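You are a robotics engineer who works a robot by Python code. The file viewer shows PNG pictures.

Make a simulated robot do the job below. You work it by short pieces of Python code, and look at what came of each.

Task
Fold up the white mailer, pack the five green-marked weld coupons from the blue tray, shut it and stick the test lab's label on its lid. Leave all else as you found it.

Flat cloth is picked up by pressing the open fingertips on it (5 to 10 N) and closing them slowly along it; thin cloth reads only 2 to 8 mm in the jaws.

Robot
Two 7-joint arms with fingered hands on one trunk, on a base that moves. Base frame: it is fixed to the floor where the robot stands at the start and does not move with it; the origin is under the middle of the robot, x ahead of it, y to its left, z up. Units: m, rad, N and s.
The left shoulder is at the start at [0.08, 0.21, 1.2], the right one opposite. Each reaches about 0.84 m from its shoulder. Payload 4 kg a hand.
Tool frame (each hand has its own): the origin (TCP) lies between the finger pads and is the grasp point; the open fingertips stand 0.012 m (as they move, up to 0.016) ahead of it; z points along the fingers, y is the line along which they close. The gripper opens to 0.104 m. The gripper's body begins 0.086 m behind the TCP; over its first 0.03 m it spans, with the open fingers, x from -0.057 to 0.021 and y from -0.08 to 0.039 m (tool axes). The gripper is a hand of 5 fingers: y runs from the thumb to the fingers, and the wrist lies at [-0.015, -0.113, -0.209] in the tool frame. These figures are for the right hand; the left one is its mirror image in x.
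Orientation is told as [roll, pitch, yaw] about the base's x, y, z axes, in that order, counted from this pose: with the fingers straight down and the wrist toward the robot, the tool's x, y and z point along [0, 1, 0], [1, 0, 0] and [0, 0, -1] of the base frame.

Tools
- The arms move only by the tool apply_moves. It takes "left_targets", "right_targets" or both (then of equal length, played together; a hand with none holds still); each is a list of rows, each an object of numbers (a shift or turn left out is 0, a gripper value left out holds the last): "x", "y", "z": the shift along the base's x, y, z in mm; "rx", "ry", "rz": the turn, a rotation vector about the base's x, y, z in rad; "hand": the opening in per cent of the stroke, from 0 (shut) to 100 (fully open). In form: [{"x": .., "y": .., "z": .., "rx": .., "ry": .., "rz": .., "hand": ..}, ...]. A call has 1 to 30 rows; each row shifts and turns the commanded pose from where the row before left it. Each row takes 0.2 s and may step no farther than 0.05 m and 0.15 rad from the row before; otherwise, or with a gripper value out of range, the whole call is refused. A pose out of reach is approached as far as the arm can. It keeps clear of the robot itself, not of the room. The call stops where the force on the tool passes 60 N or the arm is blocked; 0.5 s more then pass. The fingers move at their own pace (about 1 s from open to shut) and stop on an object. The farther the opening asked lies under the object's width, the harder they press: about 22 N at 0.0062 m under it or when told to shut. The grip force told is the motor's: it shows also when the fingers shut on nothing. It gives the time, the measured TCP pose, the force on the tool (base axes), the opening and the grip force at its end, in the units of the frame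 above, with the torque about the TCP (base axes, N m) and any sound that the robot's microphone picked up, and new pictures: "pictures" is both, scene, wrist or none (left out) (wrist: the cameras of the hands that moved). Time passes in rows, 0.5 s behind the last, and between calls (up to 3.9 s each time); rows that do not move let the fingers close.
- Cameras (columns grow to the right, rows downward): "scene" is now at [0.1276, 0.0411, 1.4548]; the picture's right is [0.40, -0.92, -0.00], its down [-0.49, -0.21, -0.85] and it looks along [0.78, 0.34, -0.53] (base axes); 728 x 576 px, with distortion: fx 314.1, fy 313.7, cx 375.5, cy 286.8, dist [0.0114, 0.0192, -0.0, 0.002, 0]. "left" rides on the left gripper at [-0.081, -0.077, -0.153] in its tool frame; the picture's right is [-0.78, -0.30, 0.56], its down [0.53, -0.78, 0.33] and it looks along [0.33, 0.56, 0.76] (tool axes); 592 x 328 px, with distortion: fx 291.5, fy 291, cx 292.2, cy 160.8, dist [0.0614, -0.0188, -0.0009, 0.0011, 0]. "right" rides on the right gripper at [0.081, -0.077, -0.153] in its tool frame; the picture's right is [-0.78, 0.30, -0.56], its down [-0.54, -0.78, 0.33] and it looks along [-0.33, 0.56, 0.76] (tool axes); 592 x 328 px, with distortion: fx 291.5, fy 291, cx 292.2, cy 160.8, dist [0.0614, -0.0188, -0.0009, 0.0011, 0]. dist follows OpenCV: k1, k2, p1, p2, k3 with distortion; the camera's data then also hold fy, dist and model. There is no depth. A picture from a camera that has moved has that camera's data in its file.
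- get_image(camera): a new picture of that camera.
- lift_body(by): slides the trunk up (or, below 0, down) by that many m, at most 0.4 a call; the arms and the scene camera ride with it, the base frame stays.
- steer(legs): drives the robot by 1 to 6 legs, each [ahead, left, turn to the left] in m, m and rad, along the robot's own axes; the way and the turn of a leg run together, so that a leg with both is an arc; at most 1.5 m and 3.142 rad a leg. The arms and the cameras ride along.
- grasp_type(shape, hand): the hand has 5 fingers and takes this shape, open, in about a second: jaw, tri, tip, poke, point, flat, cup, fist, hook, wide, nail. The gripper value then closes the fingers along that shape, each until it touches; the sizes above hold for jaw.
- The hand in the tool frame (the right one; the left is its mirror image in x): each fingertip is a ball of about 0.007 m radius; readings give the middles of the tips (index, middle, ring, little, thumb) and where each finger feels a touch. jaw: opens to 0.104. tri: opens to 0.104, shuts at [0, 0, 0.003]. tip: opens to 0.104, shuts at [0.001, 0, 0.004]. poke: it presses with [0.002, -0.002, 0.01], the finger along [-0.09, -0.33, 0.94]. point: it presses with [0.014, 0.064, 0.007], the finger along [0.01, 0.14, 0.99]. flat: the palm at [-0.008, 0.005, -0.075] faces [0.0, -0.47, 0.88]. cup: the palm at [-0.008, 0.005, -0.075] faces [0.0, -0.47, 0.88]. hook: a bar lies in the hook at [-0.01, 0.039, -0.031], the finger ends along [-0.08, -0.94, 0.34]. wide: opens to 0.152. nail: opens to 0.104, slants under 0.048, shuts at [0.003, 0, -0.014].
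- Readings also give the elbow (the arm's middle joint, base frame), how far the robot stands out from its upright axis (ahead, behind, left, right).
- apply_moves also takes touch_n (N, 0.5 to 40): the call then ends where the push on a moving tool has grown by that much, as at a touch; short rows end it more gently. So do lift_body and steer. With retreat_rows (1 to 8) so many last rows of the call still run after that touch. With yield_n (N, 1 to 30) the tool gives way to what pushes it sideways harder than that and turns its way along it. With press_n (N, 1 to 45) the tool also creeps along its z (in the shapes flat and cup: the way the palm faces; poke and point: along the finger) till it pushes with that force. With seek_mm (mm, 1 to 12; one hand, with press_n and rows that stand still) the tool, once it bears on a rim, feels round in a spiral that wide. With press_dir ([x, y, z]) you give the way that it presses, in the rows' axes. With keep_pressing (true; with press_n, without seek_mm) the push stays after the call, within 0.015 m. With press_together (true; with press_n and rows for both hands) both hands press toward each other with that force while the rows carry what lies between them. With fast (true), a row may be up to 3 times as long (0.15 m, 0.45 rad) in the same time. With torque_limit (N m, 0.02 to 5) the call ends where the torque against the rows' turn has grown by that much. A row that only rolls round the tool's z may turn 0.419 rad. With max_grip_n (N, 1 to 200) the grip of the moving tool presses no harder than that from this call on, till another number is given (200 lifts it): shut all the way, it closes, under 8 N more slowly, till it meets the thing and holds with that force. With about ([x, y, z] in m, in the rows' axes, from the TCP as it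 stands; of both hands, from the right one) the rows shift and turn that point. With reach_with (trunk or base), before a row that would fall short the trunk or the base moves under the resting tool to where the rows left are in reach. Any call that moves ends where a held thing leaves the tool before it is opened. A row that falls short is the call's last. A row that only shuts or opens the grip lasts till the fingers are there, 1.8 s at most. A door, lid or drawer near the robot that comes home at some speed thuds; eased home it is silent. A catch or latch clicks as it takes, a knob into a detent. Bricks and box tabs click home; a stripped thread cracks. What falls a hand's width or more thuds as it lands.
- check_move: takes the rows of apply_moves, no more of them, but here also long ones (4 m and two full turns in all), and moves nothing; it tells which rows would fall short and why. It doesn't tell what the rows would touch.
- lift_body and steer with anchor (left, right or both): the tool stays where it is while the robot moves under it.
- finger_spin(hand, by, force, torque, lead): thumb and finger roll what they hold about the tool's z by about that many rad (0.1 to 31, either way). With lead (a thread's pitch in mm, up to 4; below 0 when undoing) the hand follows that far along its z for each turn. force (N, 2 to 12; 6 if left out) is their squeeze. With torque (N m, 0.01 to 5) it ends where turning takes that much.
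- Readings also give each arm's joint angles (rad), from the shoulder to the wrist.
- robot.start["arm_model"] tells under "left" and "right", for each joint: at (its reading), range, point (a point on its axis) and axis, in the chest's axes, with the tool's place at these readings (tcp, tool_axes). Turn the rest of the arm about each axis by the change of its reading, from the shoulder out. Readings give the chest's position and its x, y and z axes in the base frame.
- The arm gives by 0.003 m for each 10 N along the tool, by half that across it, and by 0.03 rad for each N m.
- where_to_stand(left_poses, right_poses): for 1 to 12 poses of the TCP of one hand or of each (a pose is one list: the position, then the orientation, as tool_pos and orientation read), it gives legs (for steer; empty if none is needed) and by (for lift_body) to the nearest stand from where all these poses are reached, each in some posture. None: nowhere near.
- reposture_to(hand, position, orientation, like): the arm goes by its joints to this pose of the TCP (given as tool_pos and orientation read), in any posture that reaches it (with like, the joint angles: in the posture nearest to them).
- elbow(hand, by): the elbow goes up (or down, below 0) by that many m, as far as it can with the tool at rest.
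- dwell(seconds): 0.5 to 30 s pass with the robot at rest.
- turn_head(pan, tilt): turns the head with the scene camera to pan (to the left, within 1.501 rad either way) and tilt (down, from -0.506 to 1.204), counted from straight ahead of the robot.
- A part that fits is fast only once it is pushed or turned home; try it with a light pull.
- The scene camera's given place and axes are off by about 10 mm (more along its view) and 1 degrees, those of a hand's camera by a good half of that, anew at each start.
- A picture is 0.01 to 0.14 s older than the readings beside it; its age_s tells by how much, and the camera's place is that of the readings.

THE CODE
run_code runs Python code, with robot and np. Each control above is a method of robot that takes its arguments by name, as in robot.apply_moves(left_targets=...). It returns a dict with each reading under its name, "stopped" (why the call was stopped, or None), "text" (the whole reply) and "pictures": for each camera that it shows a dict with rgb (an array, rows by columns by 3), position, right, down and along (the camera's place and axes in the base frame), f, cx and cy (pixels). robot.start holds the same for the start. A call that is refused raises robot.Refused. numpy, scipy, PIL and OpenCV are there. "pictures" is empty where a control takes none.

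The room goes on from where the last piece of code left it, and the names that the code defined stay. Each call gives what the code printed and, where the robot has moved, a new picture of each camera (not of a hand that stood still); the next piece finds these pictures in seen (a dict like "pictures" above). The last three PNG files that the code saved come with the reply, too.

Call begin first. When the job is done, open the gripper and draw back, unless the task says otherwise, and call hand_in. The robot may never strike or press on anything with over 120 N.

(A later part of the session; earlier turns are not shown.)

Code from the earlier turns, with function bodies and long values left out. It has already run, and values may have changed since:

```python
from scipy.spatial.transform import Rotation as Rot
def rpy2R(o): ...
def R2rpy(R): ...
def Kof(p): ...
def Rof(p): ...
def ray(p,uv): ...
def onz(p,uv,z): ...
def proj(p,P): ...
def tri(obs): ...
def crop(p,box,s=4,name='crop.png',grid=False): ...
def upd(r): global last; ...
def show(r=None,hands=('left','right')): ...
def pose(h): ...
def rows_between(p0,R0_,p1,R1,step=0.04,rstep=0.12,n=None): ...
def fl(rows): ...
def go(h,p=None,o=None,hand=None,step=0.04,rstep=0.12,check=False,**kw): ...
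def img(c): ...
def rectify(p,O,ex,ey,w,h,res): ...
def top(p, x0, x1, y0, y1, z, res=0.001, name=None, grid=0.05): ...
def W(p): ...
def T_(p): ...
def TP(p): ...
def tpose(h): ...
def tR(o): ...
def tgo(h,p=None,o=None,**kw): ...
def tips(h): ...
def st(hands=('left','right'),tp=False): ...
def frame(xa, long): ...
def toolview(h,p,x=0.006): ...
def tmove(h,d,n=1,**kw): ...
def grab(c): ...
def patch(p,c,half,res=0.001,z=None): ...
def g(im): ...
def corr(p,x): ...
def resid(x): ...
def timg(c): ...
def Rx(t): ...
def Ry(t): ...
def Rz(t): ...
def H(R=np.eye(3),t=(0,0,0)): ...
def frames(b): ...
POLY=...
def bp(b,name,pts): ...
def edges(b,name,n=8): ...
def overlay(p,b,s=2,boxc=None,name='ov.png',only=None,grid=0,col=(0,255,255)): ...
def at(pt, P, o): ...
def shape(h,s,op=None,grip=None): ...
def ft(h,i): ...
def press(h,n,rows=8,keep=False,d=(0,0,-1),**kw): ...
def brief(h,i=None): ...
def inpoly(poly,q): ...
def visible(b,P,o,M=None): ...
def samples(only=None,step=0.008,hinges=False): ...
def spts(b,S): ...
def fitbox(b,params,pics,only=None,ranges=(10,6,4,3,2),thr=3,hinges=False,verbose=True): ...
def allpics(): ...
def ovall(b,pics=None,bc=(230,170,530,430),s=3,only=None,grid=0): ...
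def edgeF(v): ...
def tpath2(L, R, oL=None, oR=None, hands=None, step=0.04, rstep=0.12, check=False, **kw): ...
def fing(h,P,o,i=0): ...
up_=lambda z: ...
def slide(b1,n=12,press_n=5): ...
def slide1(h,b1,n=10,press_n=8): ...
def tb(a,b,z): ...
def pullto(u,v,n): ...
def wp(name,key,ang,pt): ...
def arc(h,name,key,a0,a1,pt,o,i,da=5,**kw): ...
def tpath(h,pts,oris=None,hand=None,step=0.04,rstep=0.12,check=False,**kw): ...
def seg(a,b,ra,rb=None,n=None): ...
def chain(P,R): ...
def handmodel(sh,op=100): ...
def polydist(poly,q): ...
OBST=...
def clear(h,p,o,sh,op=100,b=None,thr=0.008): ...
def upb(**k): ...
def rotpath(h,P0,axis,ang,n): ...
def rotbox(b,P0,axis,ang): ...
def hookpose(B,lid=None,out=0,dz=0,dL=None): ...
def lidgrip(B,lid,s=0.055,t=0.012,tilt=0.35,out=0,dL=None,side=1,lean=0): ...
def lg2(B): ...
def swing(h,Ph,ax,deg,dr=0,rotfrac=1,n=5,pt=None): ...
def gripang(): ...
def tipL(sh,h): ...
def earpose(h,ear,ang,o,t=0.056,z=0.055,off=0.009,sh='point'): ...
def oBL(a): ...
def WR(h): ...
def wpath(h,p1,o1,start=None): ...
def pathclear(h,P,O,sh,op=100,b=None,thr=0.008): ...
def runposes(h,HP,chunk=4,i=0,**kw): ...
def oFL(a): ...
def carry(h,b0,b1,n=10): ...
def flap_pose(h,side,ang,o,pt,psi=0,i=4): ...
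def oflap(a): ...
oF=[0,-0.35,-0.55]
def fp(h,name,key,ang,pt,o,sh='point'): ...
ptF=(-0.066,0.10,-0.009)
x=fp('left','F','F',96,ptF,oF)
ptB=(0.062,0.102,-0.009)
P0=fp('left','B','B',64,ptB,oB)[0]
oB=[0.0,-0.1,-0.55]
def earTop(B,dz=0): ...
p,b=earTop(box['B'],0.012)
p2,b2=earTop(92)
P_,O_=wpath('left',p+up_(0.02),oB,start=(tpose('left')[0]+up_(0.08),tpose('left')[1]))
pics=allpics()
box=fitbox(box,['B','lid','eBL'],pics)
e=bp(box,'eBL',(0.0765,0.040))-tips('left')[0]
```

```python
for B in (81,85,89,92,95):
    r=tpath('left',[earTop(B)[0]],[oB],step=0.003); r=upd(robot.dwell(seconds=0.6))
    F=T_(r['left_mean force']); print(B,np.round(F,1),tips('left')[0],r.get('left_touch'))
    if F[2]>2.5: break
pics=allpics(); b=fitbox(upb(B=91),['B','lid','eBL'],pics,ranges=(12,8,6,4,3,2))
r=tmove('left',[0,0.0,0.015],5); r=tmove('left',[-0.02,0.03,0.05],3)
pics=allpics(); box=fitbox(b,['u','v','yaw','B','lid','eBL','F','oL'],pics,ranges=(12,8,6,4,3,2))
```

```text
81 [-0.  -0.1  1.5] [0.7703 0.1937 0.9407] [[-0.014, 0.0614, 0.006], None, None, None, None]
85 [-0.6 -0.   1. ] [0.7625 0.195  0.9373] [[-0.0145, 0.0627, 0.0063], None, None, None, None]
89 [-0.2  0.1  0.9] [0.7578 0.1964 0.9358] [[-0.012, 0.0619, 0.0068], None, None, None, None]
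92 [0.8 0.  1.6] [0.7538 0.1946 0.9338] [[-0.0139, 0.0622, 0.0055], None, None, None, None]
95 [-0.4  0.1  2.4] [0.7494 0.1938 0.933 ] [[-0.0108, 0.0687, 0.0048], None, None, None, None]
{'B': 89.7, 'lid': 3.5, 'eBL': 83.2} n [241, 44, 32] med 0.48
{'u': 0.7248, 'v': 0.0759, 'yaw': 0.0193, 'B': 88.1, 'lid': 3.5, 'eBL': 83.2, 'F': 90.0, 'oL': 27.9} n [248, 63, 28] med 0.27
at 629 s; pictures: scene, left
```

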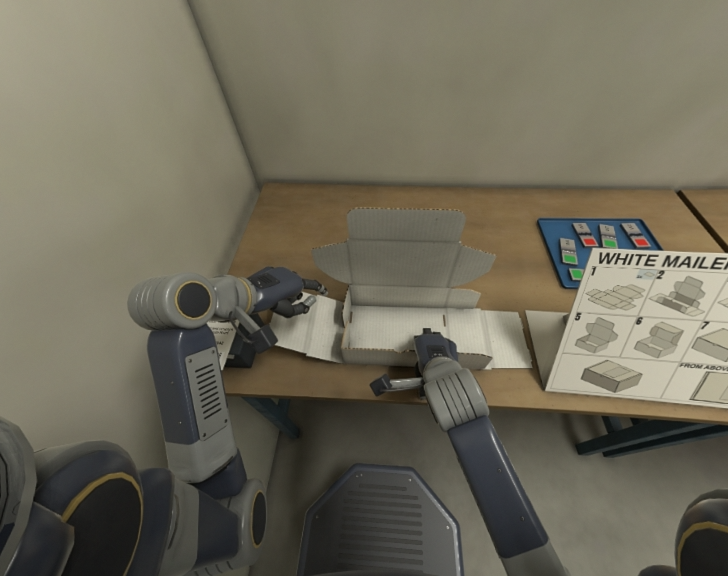

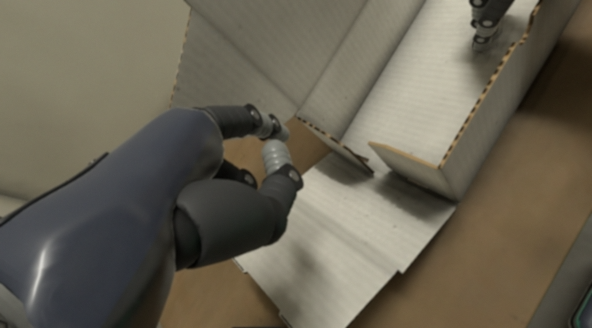

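```python
from scipy.optimize import minimize
def spheres(h,p,R,sh,op):
    out={}
    for n,S in handmodel(sh,op).items():
        P=(S[:,:3]*([1,1,1] if h=='right' else [-1,1,1]))@R.T+p; out[n]=np.c_[P,S[:,3]]
    return out
_HM={}
def hm(h,sh,op):
    k=(h,sh,round(op))
    if k not in _HM:
        m=handmodel(sh,op); names=[];A=[]
        for n,S in m.items():
            names+=[n]*len(S);A.append(S)
        A=np.vstack(A).copy()
        if h=='left': A[:,0]*=-1
        _HM[k]=(np.array(names),A)
    return _HM[k]
def dists(h,p,R,sh,op,b,other=None,Minv=None):
    names,A=hm(h,sh,op); P=A[:,:3]@R.T+p; rad=A[:,3]
    Minv=Minv or {k:np.linalg.inv(m) for k,m in frames(b).items()}
    db=np.full(len(P),9.)
    for k in POLY:
        Q=P@Minv[k][:3,:3].T+Minv[k][:3,3]; near=abs(Q[:,2])<rad+0.02
        if near.any(): db[near]=np.minimum(db[near],np.hypot(polydist(POLY[k],Q[near,:2]),Q[near,2])-rad[near]-0.0015)
    de=np.full(len(P),9.)
    for k,(lo,hi) in OBST.items():
        de=np.minimum(de,np.linalg.norm(np.maximum(0,np.maximum(np.array(lo)-P,P-np.array(hi))),axis=1)-rad-(0.015 if k=='wall' else 0))
    t=np.clip(((P[:,0]-0.615)*0.485+(P[:,2]-0.85)*0.875),0,0.30); C=np.c_[0.615+0.485*t,np.clip(P[:,1],-0.66,-0.223),0.85+0.875*t]
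    de=np.minimum(de,np.linalg.norm(P-C,axis=1)-rad-0.015)
    if other is not None: de=np.minimum(de,(np.linalg.norm(P[:,None]-other[None,:,:3],axis=2)-other[None,:,3]).min(1)-rad-0.015)
    return names,A,db,de
def othersph(h,sh,op):
    n,A=hm(h,sh,op);p,R=tpose(h); return np.c_[A[:,:3]@R.T+p,A[:,3]][::2]
def bestori(h,P,tip,sh,op,b,Rprev,other,free=0.018,w=1.0,margin=0.008,Rpref=None,wp_=0.0):
    Minv={k:np.linalg.inv(m) for k,m in frames(b).items()}
    def cost(x):
        R=Rot.from_rotvec(x).as_matrix()@Rprev; p=P-R@tip
        names,A,db,de=dists(h,p,R,sh,op,b,other,Minv)
        m=np.where(np.linalg.norm(A[:,:3]-tip,axis=1)<free,-0.001,margin)
        c=(np.maximum(0,m-db)**2).sum()*1e4+(np.maximum(0,0.006-de)**2).sum()*1e4+w*(x@x)
        if Rpref is not None: c+=wp_*np.sum(Rot.from_matrix(R@Rpref.T).as_rotvec()**2)
        return c
    s=minimize(cost,np.zeros(3),method='Nelder-Mead',options=dict(initial_simplex=np.r_[np.zeros((1,3)),np.eye(3)*0.15],xatol=0.01,fatol=1e-3,maxfev=120))
    R=Rot.from_rotvec(s.x).as_matrix()@Rprev
    return P-R@tip,R,s.fun
shape('left','nail',42); thumbL=ft('left',4); oth=othersph('right','jaw',100)
def sidebox(side,th,psi): return upb(**{'o'+side:th,'s'+side:psi/2,'i'+side:psi/2})
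ptc=(-0.056,0.066,-0.009)
states=[(28,0),(38,5),(48,10),(58,12),(68,14),(78,16),(88,18),(90,35),(90,50),(90,65),(90,80),(90,95)]
yawp=[-0.3,-0.5,-0.7,-0.9,-1.1,-1.25,-1.35,-1.4,-1.45,-1.45,-1.45,-1.45]; pitp=[-0.35,-0.35,-0.35,-0.35,-0.35,-0.35,-0.35,-0.25,-0.1,0.05,0.2,0.35]
plan=[];Rp=Rx(0.2)@tR([0,-0.4,-0.3])
for (th,psi),yw,pt_ in zip(states,yawp,pitp):
    b=sidebox('L',th,psi); P=bp(b,'iL',ptc)
    p,R,c=bestori('left',P,thumbL,'nail',42,b,Rp,oth,Rpref=tR([0,pt_,yw]),wp_=1.5,w=0.5); Rp=R; plan.append((p,R,b))
    print(th,psi,np.round(R2rpy(R),2),np.round(p+R@WR('left'),3),round(c,2),clear('left',p,R,'nail',42,b,thr=0.005))
```

```text
28 0 [ 0.09 -0.61 -0.36] [0.495 0.394 1.03 ] 0.21 [('thumb', 'iL', 1)]
38 5 [ 0.03 -0.55 -0.5 ] [0.518 0.408 1.068] 0.11 [('thumb', 'iL', 1)]
48 10 [ 0.08 -0.45 -0.71] [0.545 0.397 1.11 ] 0.05 [('thumb', 'iL', 1)]
58 12 [ 0.05 -0.38 -0.89] [0.576 0.389 1.137] 0.03 [('thumb', 'iL', 0)]
68 14 [ 0.01 -0.36 -1.05] [0.605 0.375 1.152] 0.02 [('thumb', 'iL', 0)]
78 16 [-0.   -0.35 -1.2 ] [0.629 0.354 1.16 ] 0.02 [('thumb', 'iL', 0)]
88 18 [ 0.   -0.35 -1.31] [0.645 0.327 1.162] 0.01 [('thumb', 'iL', 0)]
90 35 [-0.   -0.27 -1.37] [0.658 0.291 1.165] 0.01 [('thumb', 'iL', 0)]
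90 50 [-0.   -0.15 -1.43] [0.669 0.255 1.17 ] 0.01 [('thumb', 'iL', 0)]
90 65 [ 0.   -0.   -1.45] [0.673 0.216 1.171] 0.01 [('thumb', 'iL', 0)]
90 80 [-0.01 -0.03 -1.26] [0.657 0.213 1.152] 0.16 [('thumb', 'iL', 0)]
90 95 [ 0.06  0.2  -1.04] [0.651 0.158 1.15 ] 0.33 [('thumb', 'iL', 0)]
at 634 s; pictures: scene, left
```

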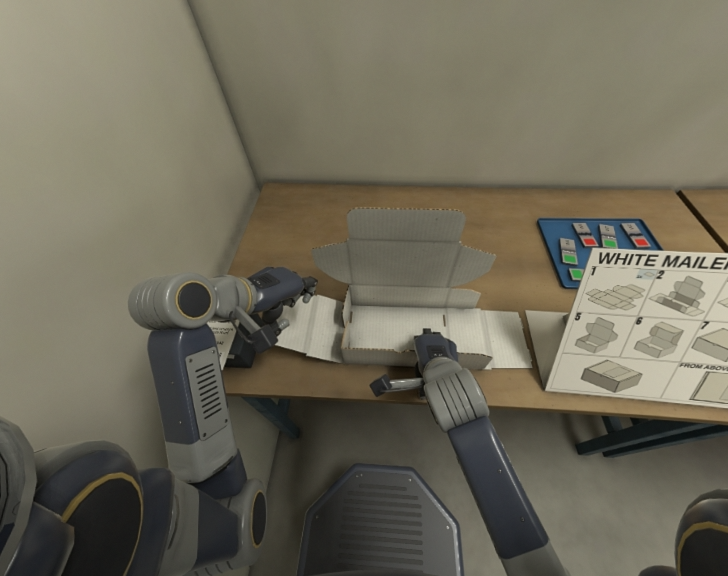

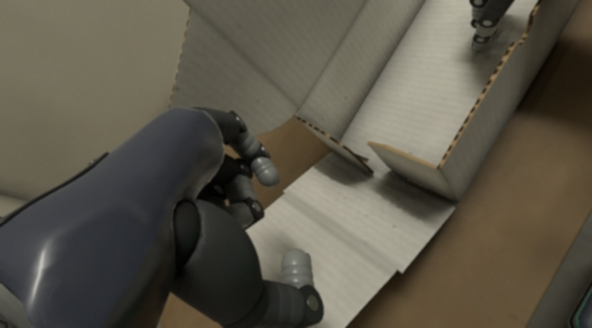

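```python
def mkplan(h,side,states,yawp,pitp,apos,Rp,oth,tip,r=0.066):
    plan=[]; s=1 if side=='L' else -1
    for (th,psi),yw,pt_,a in zip(states,yawp,pitp,apos):
        b=sidebox(side,th,psi); P=bp(b,'i'+side,(a,s*r,-0.009))
        p,R,c=bestori(h,P,tip,'nail',42,b,Rp,oth,Rpref=tR([0,pt_,yw*s+box['yaw']]),wp_=1.5,w=0.5); Rp=R; plan.append((p,R,b))
        cl=[x for x in clear(h,p,R,'nail',42,b,thr=0.004) if x[0]!='thumb' or x[2]<-1]
        if c>0.3 or cl: print(th,psi,np.round(R2rpy(R),2),np.round(p+R@WR(h),3),round(c,2),cl)
    return plan
apos=[-0.056]*4+[-0.052,-0.045,-0.038,-0.035,-0.035,-0.035,-0.035,-0.035]
plan=mkplan('left','L',states[:10],yawp,pitp,apos,Rx(0.2)@tR([0,-0.4,-0.3]),oth,thumbL)
p0,R0_,_=plan[0]; N=frames(plan[0][2])['iL'][:3,2]
pa=p0-N*0.004; pb=pa+[-0.035,0.004,0]
P_,O_=wpath('left',pb+up_(0.07),R0_); print(pathclear('left',P_+[pb,(pa+pb)/2,pa],O_+[R0_]*3,'nail',42))
r=tpath('left',P_,O_); r=tpath('left',[pb,pa],[R0_]*2,step=0.012); brief('left',4)
def dens(plan,k=2):
    out=[]
    for (p0,R0,_),(p1,R1,b) in zip(plan[:-1],plan[1:]):
        rv=Rot.from_matrix(R1@R0.T).as_rotvec()
        for t in np.linspace(0,1,k+1)[1:]:
            R=Rot.from_rotvec(rv*t).as_matrix()@R0; tp=(p0+R0@thumbL)*(1-t)+(p1+R1@thumbL)*t
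            out.append((tp-R@thumbL,R,b))
    return out
runposes('left',[plan[0]]+dens(plan[:5],3),7,4)
pics=allpics(); b=fitbox(plan[4][2],['u','v','yaw','B','F','oL','sL'],pics,ranges=(12,8,6,4,3,2))
ovall(b,pics,(220,140,560,440))
```

```text
{('middle', 'iL'): 6, ('thumb', 'iL'): 6}
left p [0.6947 0.3259 0.9188] tip [0.6634 0.3356 0.914 ] F [0.3 0.7 0.4] touch None 
tip [0.6669 0.2924 0.9716] F [-0.2 -0.   0.5] elb [0.288 0.278 0.991] touch [4]
tip [0.6694 0.2429 0.9969] F [ 0.  -0.3 -0.8] elb [0.367 0.3   0.981] touch [4]
{'u': 0.7253, 'v': 0.0749, 'yaw': 0.0185, 'B': 85.6, 'F': 89.9, 'oL': 66.2, 'sL': 12.0} n [247, 104, 29] med 0.46
at 643 s; pictures: scene, left, ov.png
```

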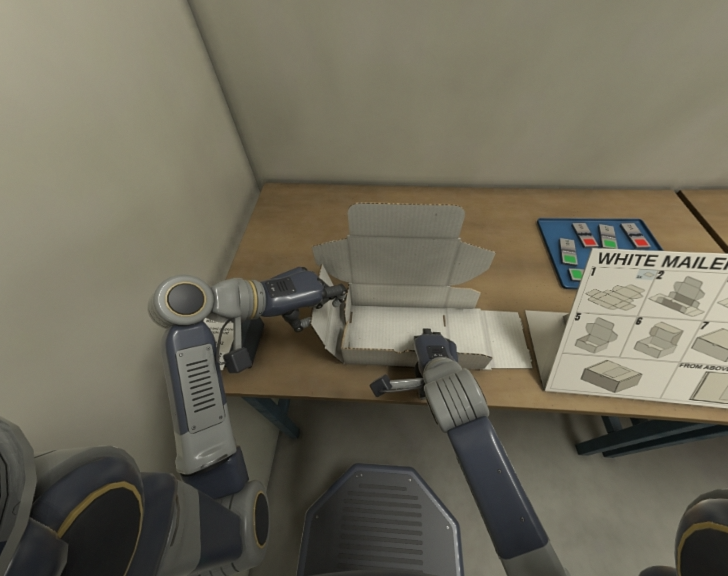

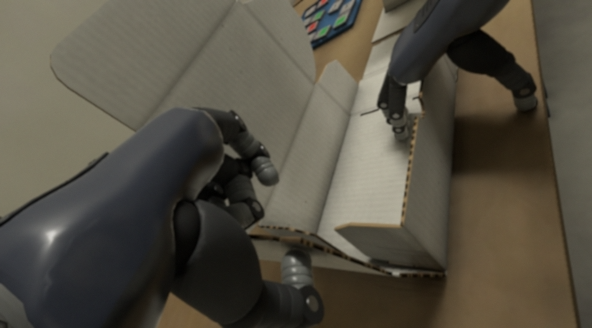

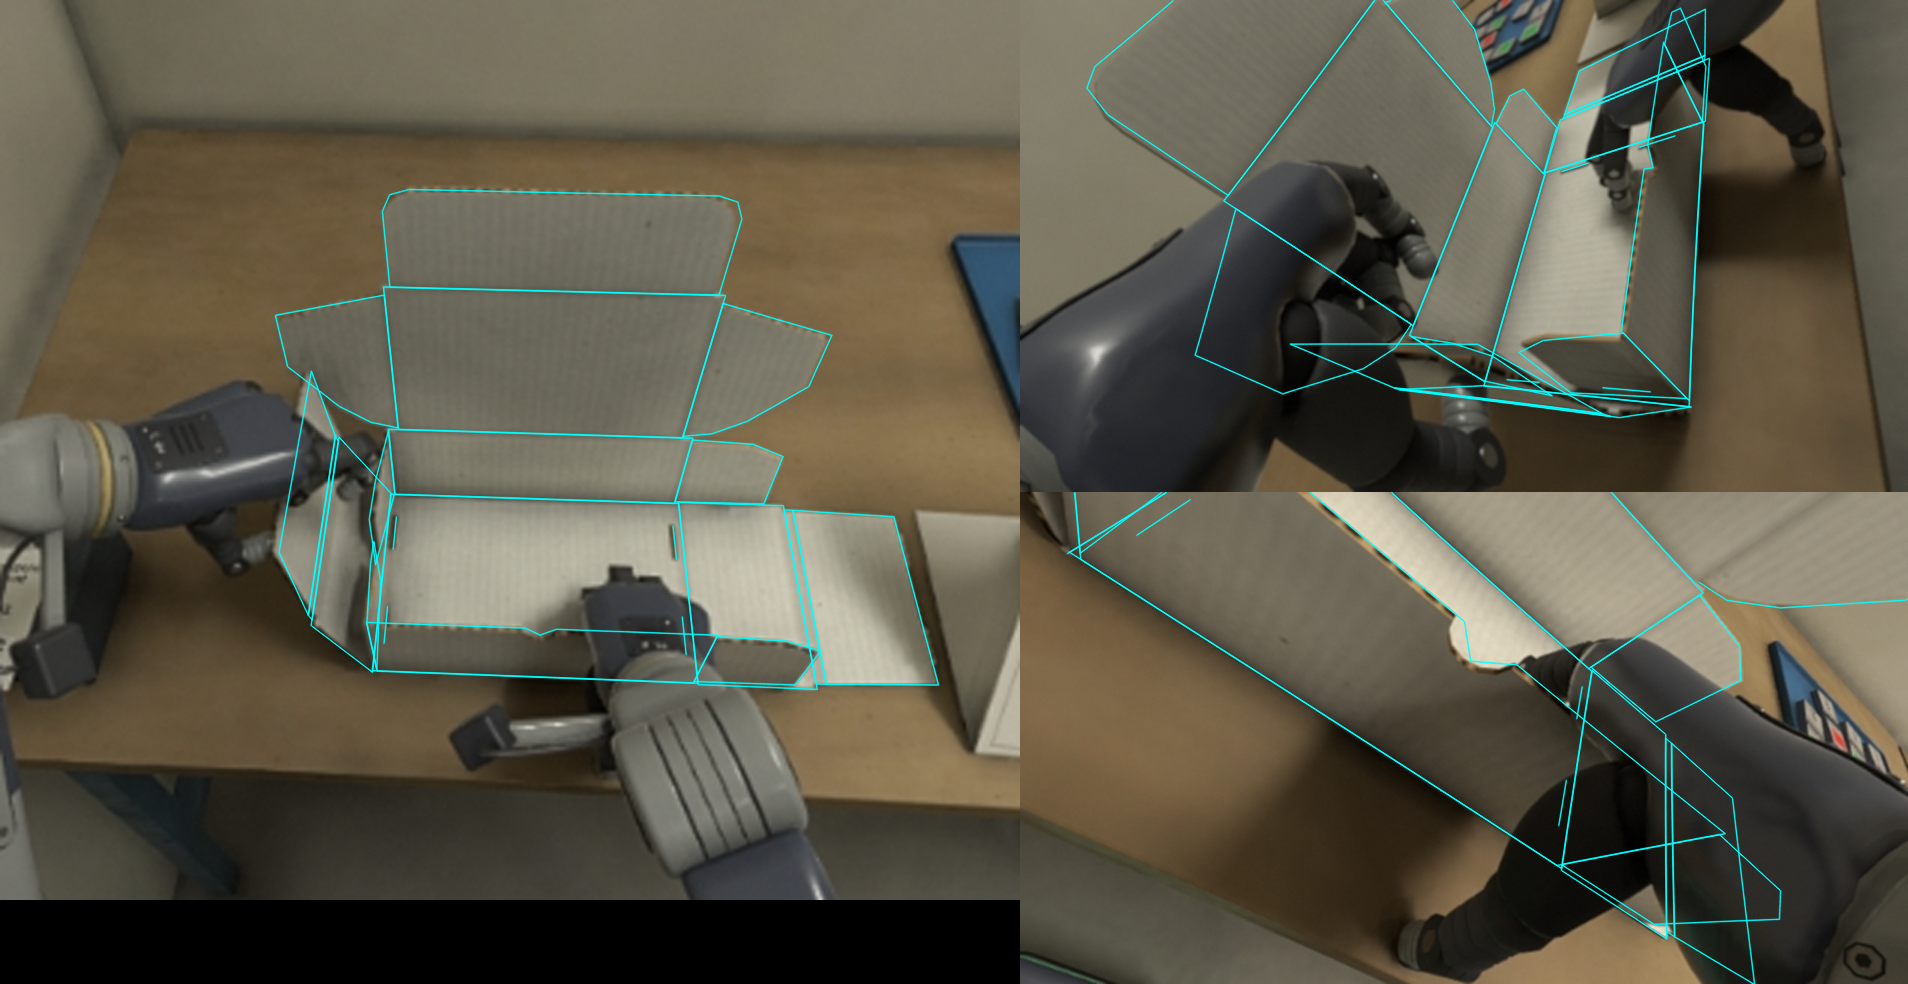

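```python
print(box)
print(plan)
pics=allpics()
st(['left','right'],True)
```

```text
{'u': 0.7247636165690365, 'v': 0.075897892679031, 'yaw': 0.01933630059407347, 'z': 0.852, 'pitch': 0, 'roll': 0, 'F': 89.97603659190843, 'B': 88.079517052897, 'lid': 3.5065657495759663, 'tuck': 0.8723269894089933, 'eFL': 86.95109622245018, 'eFR': 0, 'eBL': 83.23386095674574, 'eBR': 0, 'dL': -3.9256050870759966, 'dR': 0, 'oL': 27.913387344360544, 'oR': 0, 'sL': -0.826790374044765, 'sR': 0, 'iL': 2, 'iR': 0}
[(array([0.6957, 0.3239, 0.9219]), array([[ 0.2916,  0.7705,  0.5668],
       [ 0.9533, -0.2832, -0.1054],
       [ 0.0793,  0.571 , -0.8171]]), {'u': 0.7247636165690365, 'v': 0.075897892679031, 'yaw': 0.01933630059407347, 'z': 0.852, 'pitch': 0, 'roll': 0, 'F': 89.97603659190843, 'B': 88.079517052897, 'lid': 3.5065657495759663, 'tuck': 0.8723269894089933, 'eFL': 86.95109622245018, 'eFR': 0, 'eBL': 83.23386095674574, 'eBR': 0, 'dL': -3.9256050870759966, 'dR': 0, 'oL': 28, 'oR': 0, 'sL': 0.0, 'sR': 0, 'iL': 0.0, 'iR': 0}), (array([0.6944, 0.302 , 0.9489]), array([[ 0.4508,  0.7516,  0.4816],
       [ 0.8923, -0.394 , -0.2203],
       [ 0.0242,  0.5291, -0.8482]]), {'u': 0.7247636165690365, 'v': 0.075897892679031, 'yaw': 0.01933630059407347, 'z': 0.852, 'pitch': 0, 'roll': 0, 'F': 89.97603659190843, 'B': 88.079517052897, 'lid': 3.5065657495759663, 'tuck': 0.8723269894089933, 'eFL': 86.95109622245018, 'eFR': 0, 'eBL': 83.23386095674574, 'eBR': 0, 'dL': -3.9256050870759966, 'dR': 0, 'oL': 38, 'oR': 0, 'sL': 2.5, 'sR': 0, 'iL': 2.5, 'iR': 0}), (array([0.6919, 0.2738, 0.9699]), array([[ 0.6093,  0.6916,  0.3878],
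       [ 0.7894, -0.5754, -0.2141],
       [ 0.0751,  0.4366, -0.8965]]), {'u': 0.7247636165690365, 'v': 0.075897892679031, 'yaw': 0.01933630059407347, 'z': 0.852, 'pitch': 0, 'roll': 0, 'F': 89.97603659190843, 'B': 88.079517052897, 'lid': 3.5065657495759663, 'tuck': 0.8723269894089933, 'eFL': 86.95109622245018, 'eFR': 0, 'eBL': 83.23386095674574, 'eBR': 0, 'dL': -3.9256050870759966, 'dR': 0, 'oL': 48, 'oR': 0, 'sL': 5.0, 'sR': 0, 'iL': 5.0, 'iR': 0}), (array([0.6882, 0.2448, 0.985 ]), array([[ 0.7498,  0.5932,  0.2931],
       [ 0.6591, -0.7085, -0.2521],
       [ 0.0581,  0.3822, -0.9222]]), {'u': 0.7247636165690365, 'v': 0.075897892679031, 'yaw': 0.01933630059407347, 'z': 0.852, 'pitch': 0, 'roll': 0, 'F': 89.97603659190843, 'B': 88.079517052897, 'lid': 3.5065657495759663, 'tuck': 0.8723269894089933, 'eFL': 86.95109622245018, 'eFR': 0, 'eBL': 83.23386095674574, 'eBR': 0, 'dL': -3.9256050870759966, 'dR': 0, 'oL': 58, 'oR': 0, 'sL': 6.0, 'sR': 0, 'iL': 6.0, 'iR': 0}), (array([0.6881, 0.2142, 0.9961]), array([[ 0.854 ,  0.4802,  0.2005],
       [ 0.5199, -0.803 , -0.2914],
       [ 0.0211,  0.3531, -0.9354]]), {'u': 0.7247636165690365, 'v': 0.075897892679031, 'yaw': 0.01933630059407347, 'z': 0.852, 'pitch': 0, 'roll': 0, 'F': 89.97603659190843, 'B': 88.079517052897, 'lid': 3.5065657495759663, 'tuck': 0.8723269894089933, 'eFL': 86.95109622245018, 'eFR': 0, 'eBL': 83.23386095674574, 'eBR': 0, 'dL': -3.9256050870759966, 'dR': 0, 'oL': 68, 'oR': 0, 'sL': 7.0, 'sR': 0, 'iL': 7.0, 'iR': 0}), (array([0.6913, 0.183 , 1.0027]), array([[ 0.9221,  0.361 ,  0.1389],
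       [ 0.3868, -0.8661, -0.3166],
       [ 0.006 ,  0.3457, -0.9383]]), {'u': 0.7247636165690365, 'v': 0.075897892679031, 'yaw': 0.01933630059407347, 'z': 0.852, 'pitch': 0, 'roll': 0, 'F': 89.97603659190843, 'B': 88.079517052897, 'lid': 3.5065657495759663, 'tuck': 0.8723269894089933, 'eFL': 86.95109622245018, 'eFR': 0, 'eBL': 83.23386095674574, 'eBR': 0, 'dL': -3.9256050870759966, 'dR': 0, 'oL': 78, 'oR': 0, 'sL': 8.0, 'sR': 0, 'iL': 8.0, 'iR': 0}), (array([0.6954, 0.1521, 1.0038]), array([[ 0.9604,  0.2602,  0.0998],
       [ 0.2786, -0.9024, -0.3288],
       [ 0.0046,  0.3436, -0.9391]]), {'u': 0.7247636165690365, 'v': 0.075897892679031, 'yaw': 0.01933630059407347, 'z': 0.852, 'pitch': 0, 'roll': 0, 'F': 89.97603659190843, 'B': 88.079517052897, 'lid': 3.5065657495759663, 'tuck': 0.8723269894089933, 'eFL': 86.95109622245018, 'eFR': 0, 'eBL': 83.23386095674574, 'eBR': 0, 'dL': -3.9256050870759966, 'dR': 0, 'oL': 88, 'oR': 0, 'sL': 9.0, 'sR': 0, 'iL': 9.0, 'iR': 0}), (array([0.6966, 0.1268, 0.9944]), array([[ 0.977 ,  0.2038,  0.0622],
       [ 0.213 , -0.9398, -0.2671],
       [ 0.0041,  0.2742, -0.9617]]), {'u': 0.7247636165690365, 'v': 0.075897892679031, 'yaw': 0.01933630059407347, 'z': 0.852, 'pitch': 0, 'roll': 0, 'F': 89.97603659190843, 'B': 88.079517052897, 'lid': 3.5065657495759663, 'tuck': 0.8723269894089933, 'eFL': 86.95109622245018, 'eFR': 0, 'eBL': 83.23386095674574, 'eBR': 0, 'dL': -3.9256050870759966, 'dR': 0, 'oL': 90, 'oR': 0, 'sL': 17.5, 'sR': 0, 'iL': 17.5, 'iR': 0}), (array([0.6948, 0.1123, 0.98  ]), array([[ 0.988 ,  0.1527,  0.024 ],
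       [ 0.1546, -0.9774, -0.1445],
       [ 0.0014,  0.1465, -0.9892]]), {'u': 0.7247636165690365, 'v': 0.075897892679031, 'yaw': 0.01933630059407347, 'z': 0.852, 'pitch': 0, 'roll': 0, 'F': 89.97603659190843, 'B': 88.079517052897, 'lid': 3.5065657495759663, 'tuck': 0.8723269894089933, 'eFL': 86.95109622245018, 'eFR': 0, 'eBL': 83.23386095674574, 'eBR': 0, 'dL': -3.9256050870759966, 'dR': 0, 'oL': 90, 'oR': 0, 'sL': 25.0, 'sR': 0, 'iL': 25.0, 'iR': 0}), (array([0.6945, 0.1021, 0.9617]), array([[ 0.9895,  0.1442,  0.0035],
       [ 0.1442, -0.9896,  0.0031],
       [ 0.0039, -0.0025, -1.    ]]), {'u': 0.7247636165690365, 'v': 0.075897892679031, 'yaw': 0.01933630059407347, 'z': 0.852, 'pitch': 0, 'roll': 0, 'F': 89.97603659190843, 'B': 88.079517052897, 'lid': 3.5065657495759663, 'tuck': 0.8723269894089933, 'eFL': 86.95109622245018, 'eFR': 0, 'eBL': 83.23386095674574, 'eBR': 0, 'dL': -3.9256050870759966, 'dR': 0, 'oL': 90, 'oR': 0, 'sL': 32.5, 'sR': 0, 'iL': 32.5, 'iR': 0})]
t 643.3 stopped None
left nail p [0.6868 0.215  0.9935] o [ 0.022 -0.359 -1.029] F [ 0.  -0.3 -0.8] w 0.0433 g 0.0 q [0.127, 0.079, 0.18, 2.032, 0.948, -1.665, -1.014] elb [0.367 0.3   0.981]
[[0.6982 0.1952 1.017 ]
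 [0.6833 0.237  1.0365]
 [0.6937 0.2493 1.0433]
 [0.7022 0.258  1.0501]
 [0.6694 0.2429 0.9969]]
right jaw p [0.644  0.0246 0.8609] o [-0.002 -0.05   0.037] F [-1.7 -0.2 19.5] w 0.0904 g 0.1 q [0.211, -0.33, -0.677, 1.979, -0.473, -1.072, 0.417] elb [ 0.248 -0.109  1.004]
[[ 0.7031  0.0329  0.8614]
 [ 0.7041  0.0159  0.8595]
 [ 0.7045 -0.0004  0.8635]
 [ 0.7016 -0.0161  0.8827]
 [ 0.5873  0.0229  0.857 ]]
   left_touch : [None, None, None, None, [-0.0077, -0.025, -0.0076]]
   right_still pressing with : 20
   right_touch : [None, [-0.009, 0.0623, 0.0117], None, None, [0.0041, -0.0614, 0.009]]
   left joints allow a turn about the tool's z of : [3.316, -2.094]
at 646 s; pictures: none, as the robot has not moved
```

```python
from PIL import Image
Image.fromarray(pics[0]['rgb'] if isinstance(pics,(list,tuple)) else pics['scene']['rgb']).save('s.png')
```

```text
at 646 s; pictures: s.png
```

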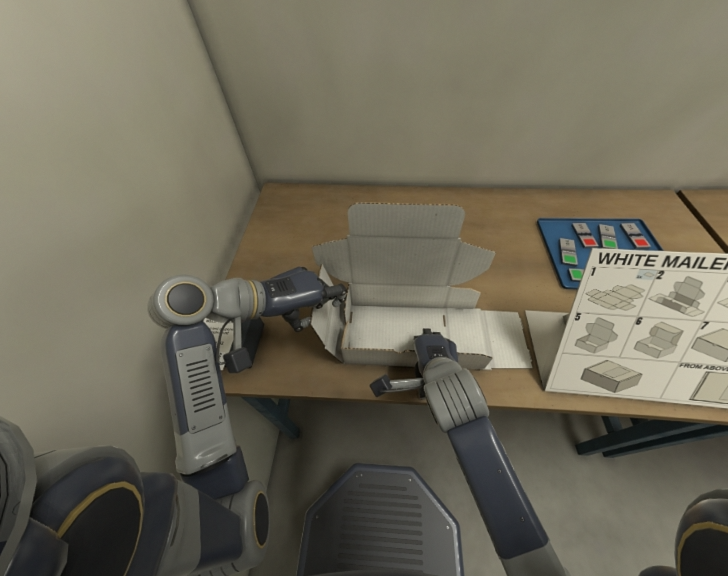

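```python
HP=dens(plan[4:],3)
ok=runposes('left',HP[:9],3,4)
pics=allpics()
b=fitbox(sidebox('L',90,30),['u','v','yaw','F','B','lid','oL','sL','iL','eFL','eBL'],pics)
ovall(b,pics,(220,140,560,440))
```

```text
tip [0.6786 0.2136 1.0073] F [ 0.   0.6 -0.4] elb [0.4  0.3  0.98] touch [4]
tip [0.6857 0.1831 1.0063] F [ 0.6  0.9 -0.1] elb [0.415 0.3   0.984] touch [4]
tip [0.6911 0.1583 1.002 ] F [1.  1.9 0.5] elb [0.434 0.297 0.99 ] touch [4]
{'u': 0.725, 'v': 0.0749, 'yaw': 0.0186, 'F': 89.8, 'B': 85.5, 'lid': 3.6, 'oL': 92.9, 'sL': 6.5, 'iL': 25.3, 'eFL': 94.8, 'eBL': 78.5} n [210, 99, 32] med 0.29
at 651 s; pictures: scene, left, ov.png
```

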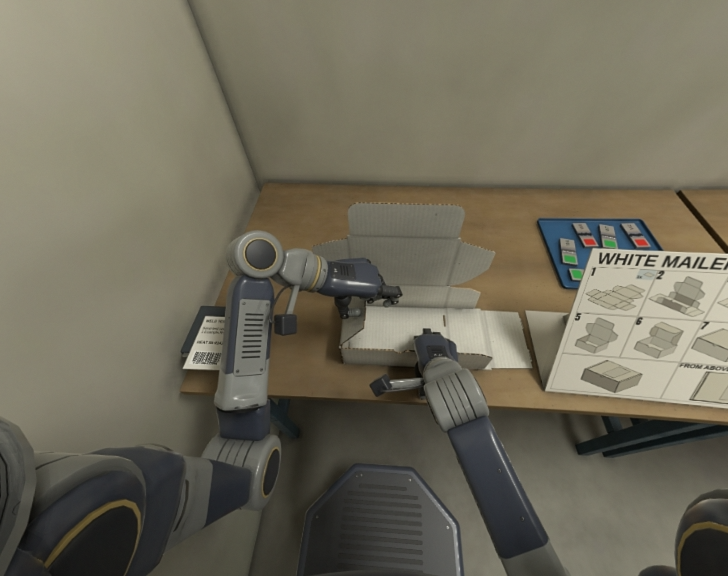

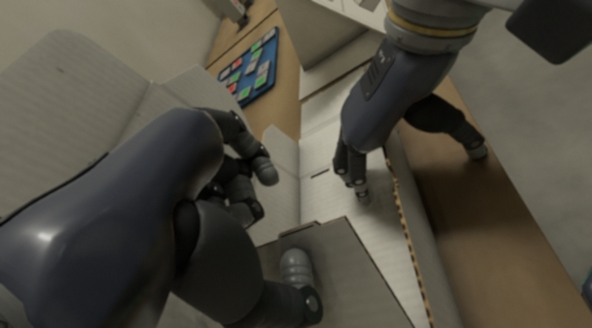

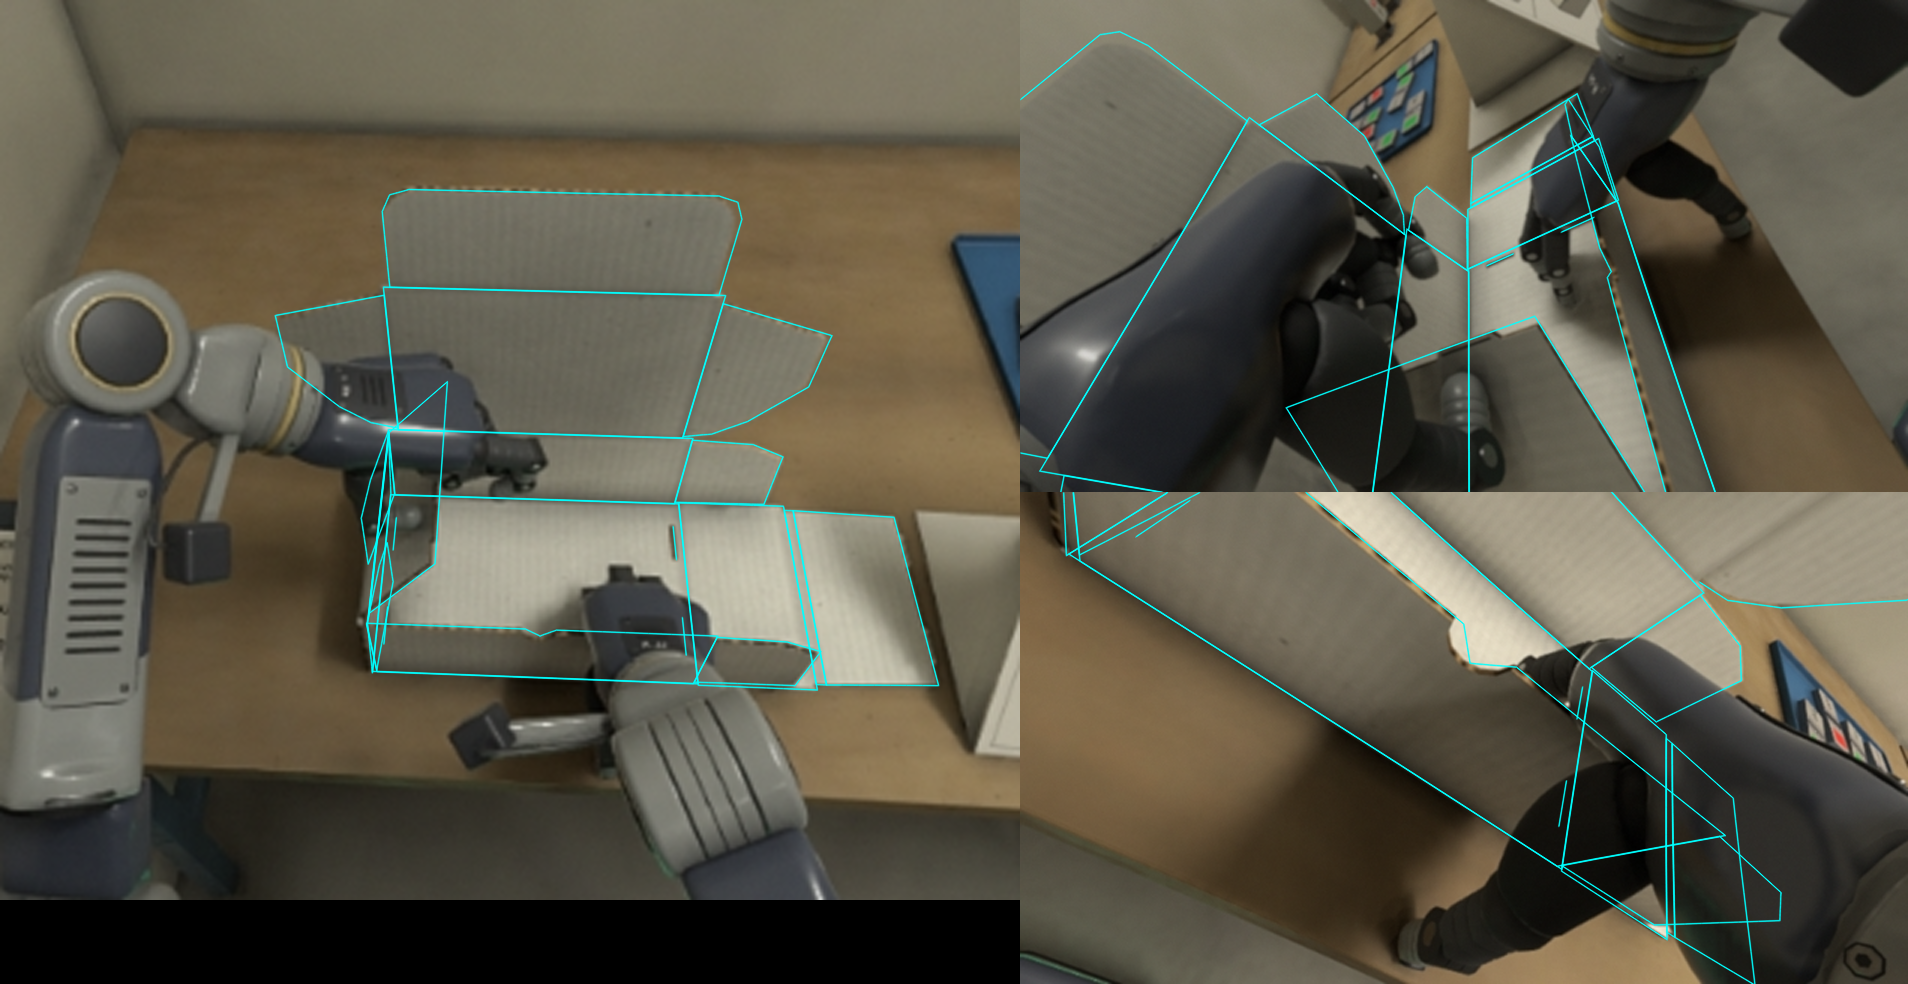

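```python
ok=runposes('left',HP[9:],3,4)
pics=allpics()
b=fitbox(dict(sidebox('L',90,65),u=0.725,v=0.0749,yaw=0.0186,B=85.5),['u','v','yaw','F','B','lid','oL','sL','iL'],pics)
ovall(b,pics,(290,240,460,400),6)
st(['left'],True)
```

```text
tip [0.6882 0.144  0.9916] F [1.4 1.7 0.9] elb [0.448 0.295 0.992] touch [4]
tip [0.6905 0.1314 0.9742] F [0.4 1.6 0.9] elb [0.46  0.291 0.997] touch [4]
{'u': 0.7256, 'v': 0.075, 'yaw': 0.0167, 'F': 89.6, 'B': 86.3, 'lid': 2.7, 'oL': 93.4, 'sL': 30.2, 'iL': 32.1} n [210, 90, 32] med 0.27
t 654.8 stopped None
left nail p [0.695  0.1022 0.9594] o [ 0.008  0.003 -1.428] F [0.4 1.6 0.9] w 0.0434 g 0.1 q [-0.143, 0.394, -0.138, 1.73, 0.641, -1.763, -0.906] elb [0.46  0.291 0.997]
[[0.699  0.0729 0.9733]
 [0.7034 0.1075 1.0068]
 [0.7183 0.1122 1.0148]
 [0.73   0.1143 1.0221]
 [0.6905 0.1314 0.9742]]
   left_touch : [None, None, None, None, [0.0027, -0.0251, -0.0074]]
   right_still pressing with : 20
   right_touch : [None, [-0.0105, 0.0621, 0.011], None, None, [0.0044, -0.0625, 0.0069]]
   left joints allow a turn about the tool's z of : [2.793, -4.363]
at 655 s; pictures: scene, left, ov.png
```

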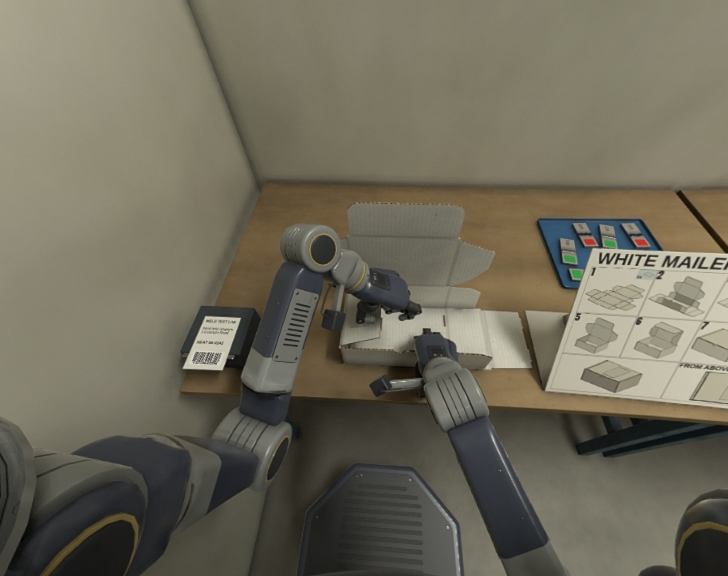

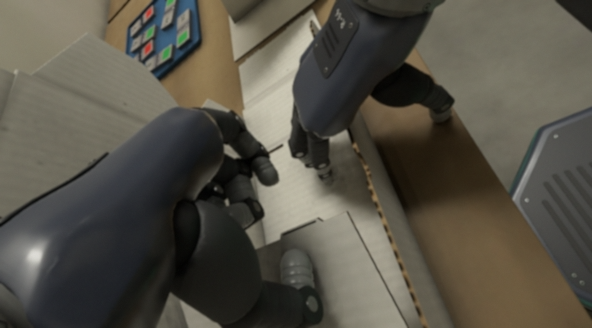

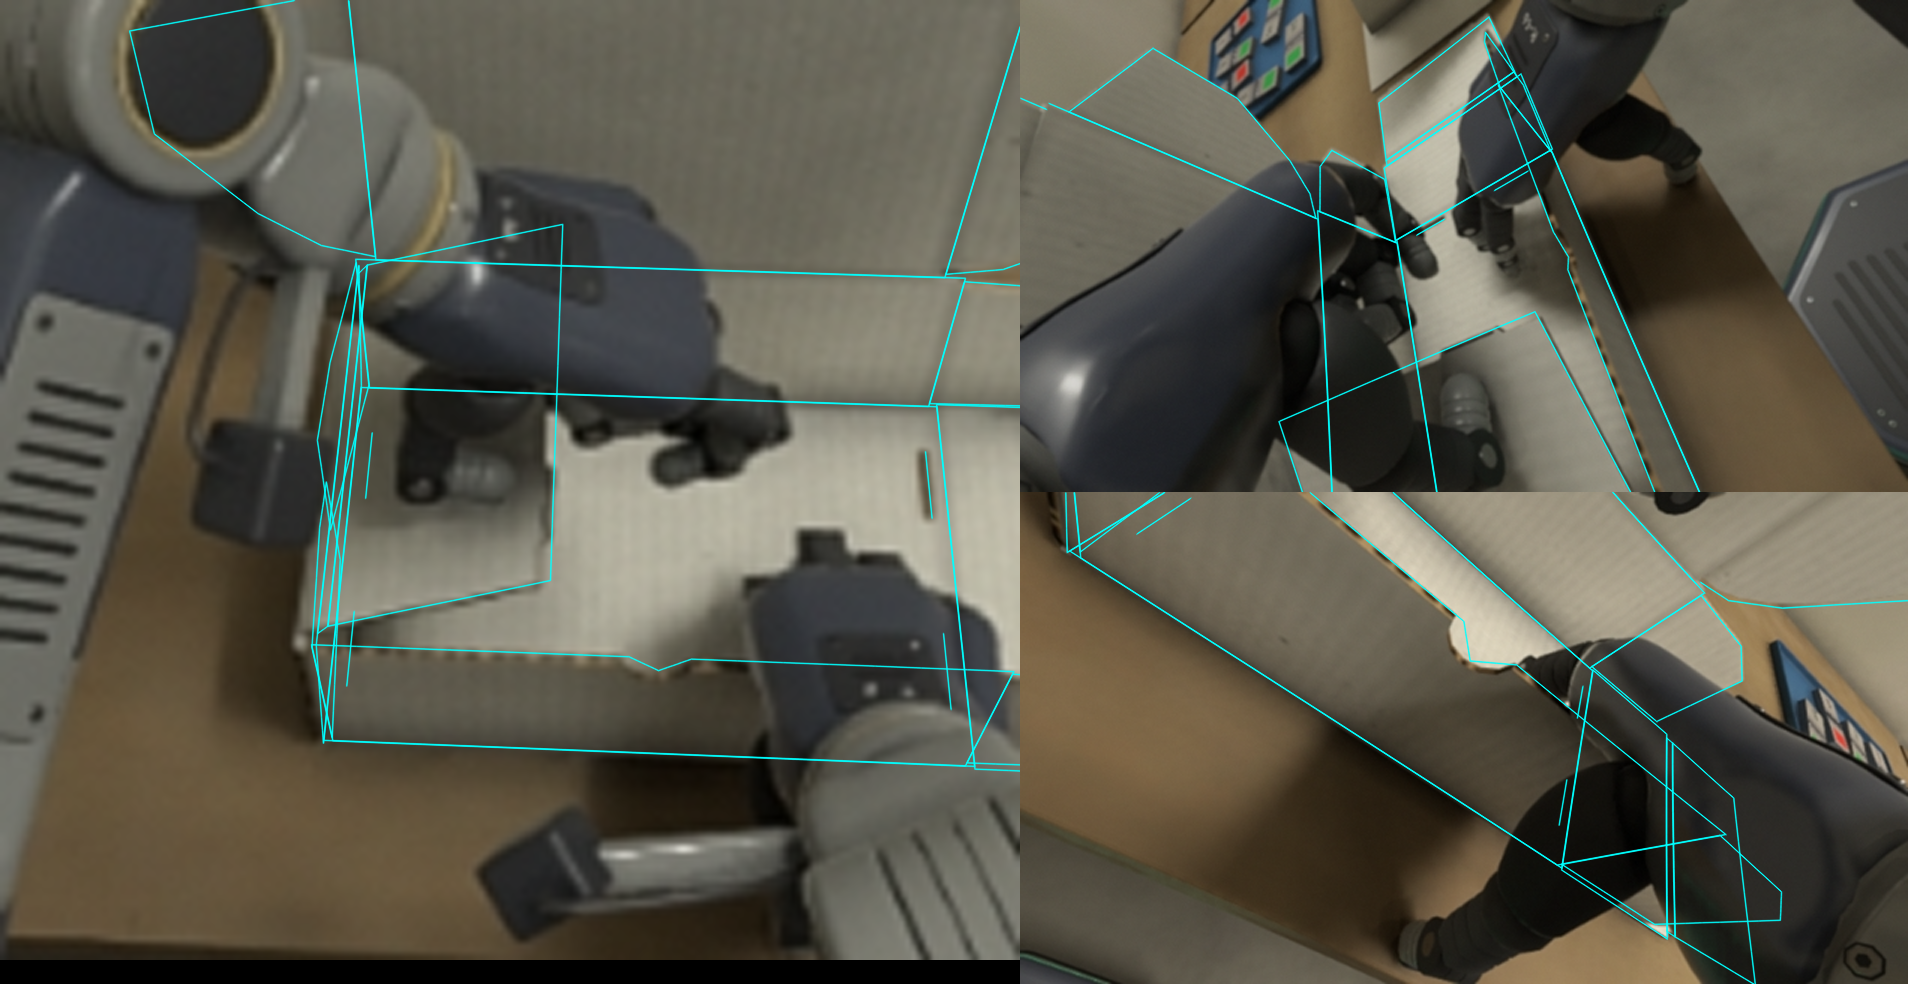

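```python
box.update(u=0.7256,v=0.075,yaw=0.0175,B=86,F=89.8)
rev=[HP[11],HP[8],HP[5],HP[2]]
r=tpath('left',[x[0]+[0,0,0.004] for x in rev],[x[1] for x in rev])
brief('left',4)
tmove('left',[0,0.02,0.06],2); brief('left',4)
pics=allpics()
b=fitbox(sidebox('L',64,36),['u','v','yaw','F','B','lid','oL','sL','iL','eFL','eBL'],pics)
ovall(b,pics,(290,240,460,400),6)
st(['left'],True)
```

```text
left p [0.6908 0.1821 1.008 ] tip [0.6779 0.2123 1.0115] F [-0.6  0.2  0.2] touch None 
left p [0.6897 0.2025 1.0685] tip [0.6767 0.2327 1.0721] F [ 0.1 -0.6  0. ] touch None 
{'u': 0.7256, 'v': 0.0743, 'yaw': 0.0165, 'F': 89.5, 'B': 85.9, 'lid': 3.3, 'oL': 66.4, 'sL': 19.4, 'iL': 17.0, 'eFL': 88.7, 'eBL': 85.3} n [243, 134, 29] med 0.3
t 659.6 stopped None
left nail p [0.6897 0.2025 1.0685] o [ 0.008 -0.353 -1.175] F [ 0.1 -0.6  0. ] w 0.0433 g 0.0 q [0.131, 0.372, 0.148, 2.018, 1.028, -1.929, -0.827] elb [0.455 0.307 0.993]
[[0.6983 0.1812 1.0919]
 [0.6902 0.2247 1.1115]
 [0.7025 0.2354 1.1182]
 [0.7122 0.2427 1.1248]
 [0.6767 0.2327 1.0721]]
   right_still pressing with : 20
   right_touch : [None, [-0.0087, 0.0621, 0.0109], None, None, [0.0041, -0.0623, 0.0078]]
   left joints allow a turn about the tool's z of : [2.967, -1.745]
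at 660 s; pictures: scene, left, ov.png
```

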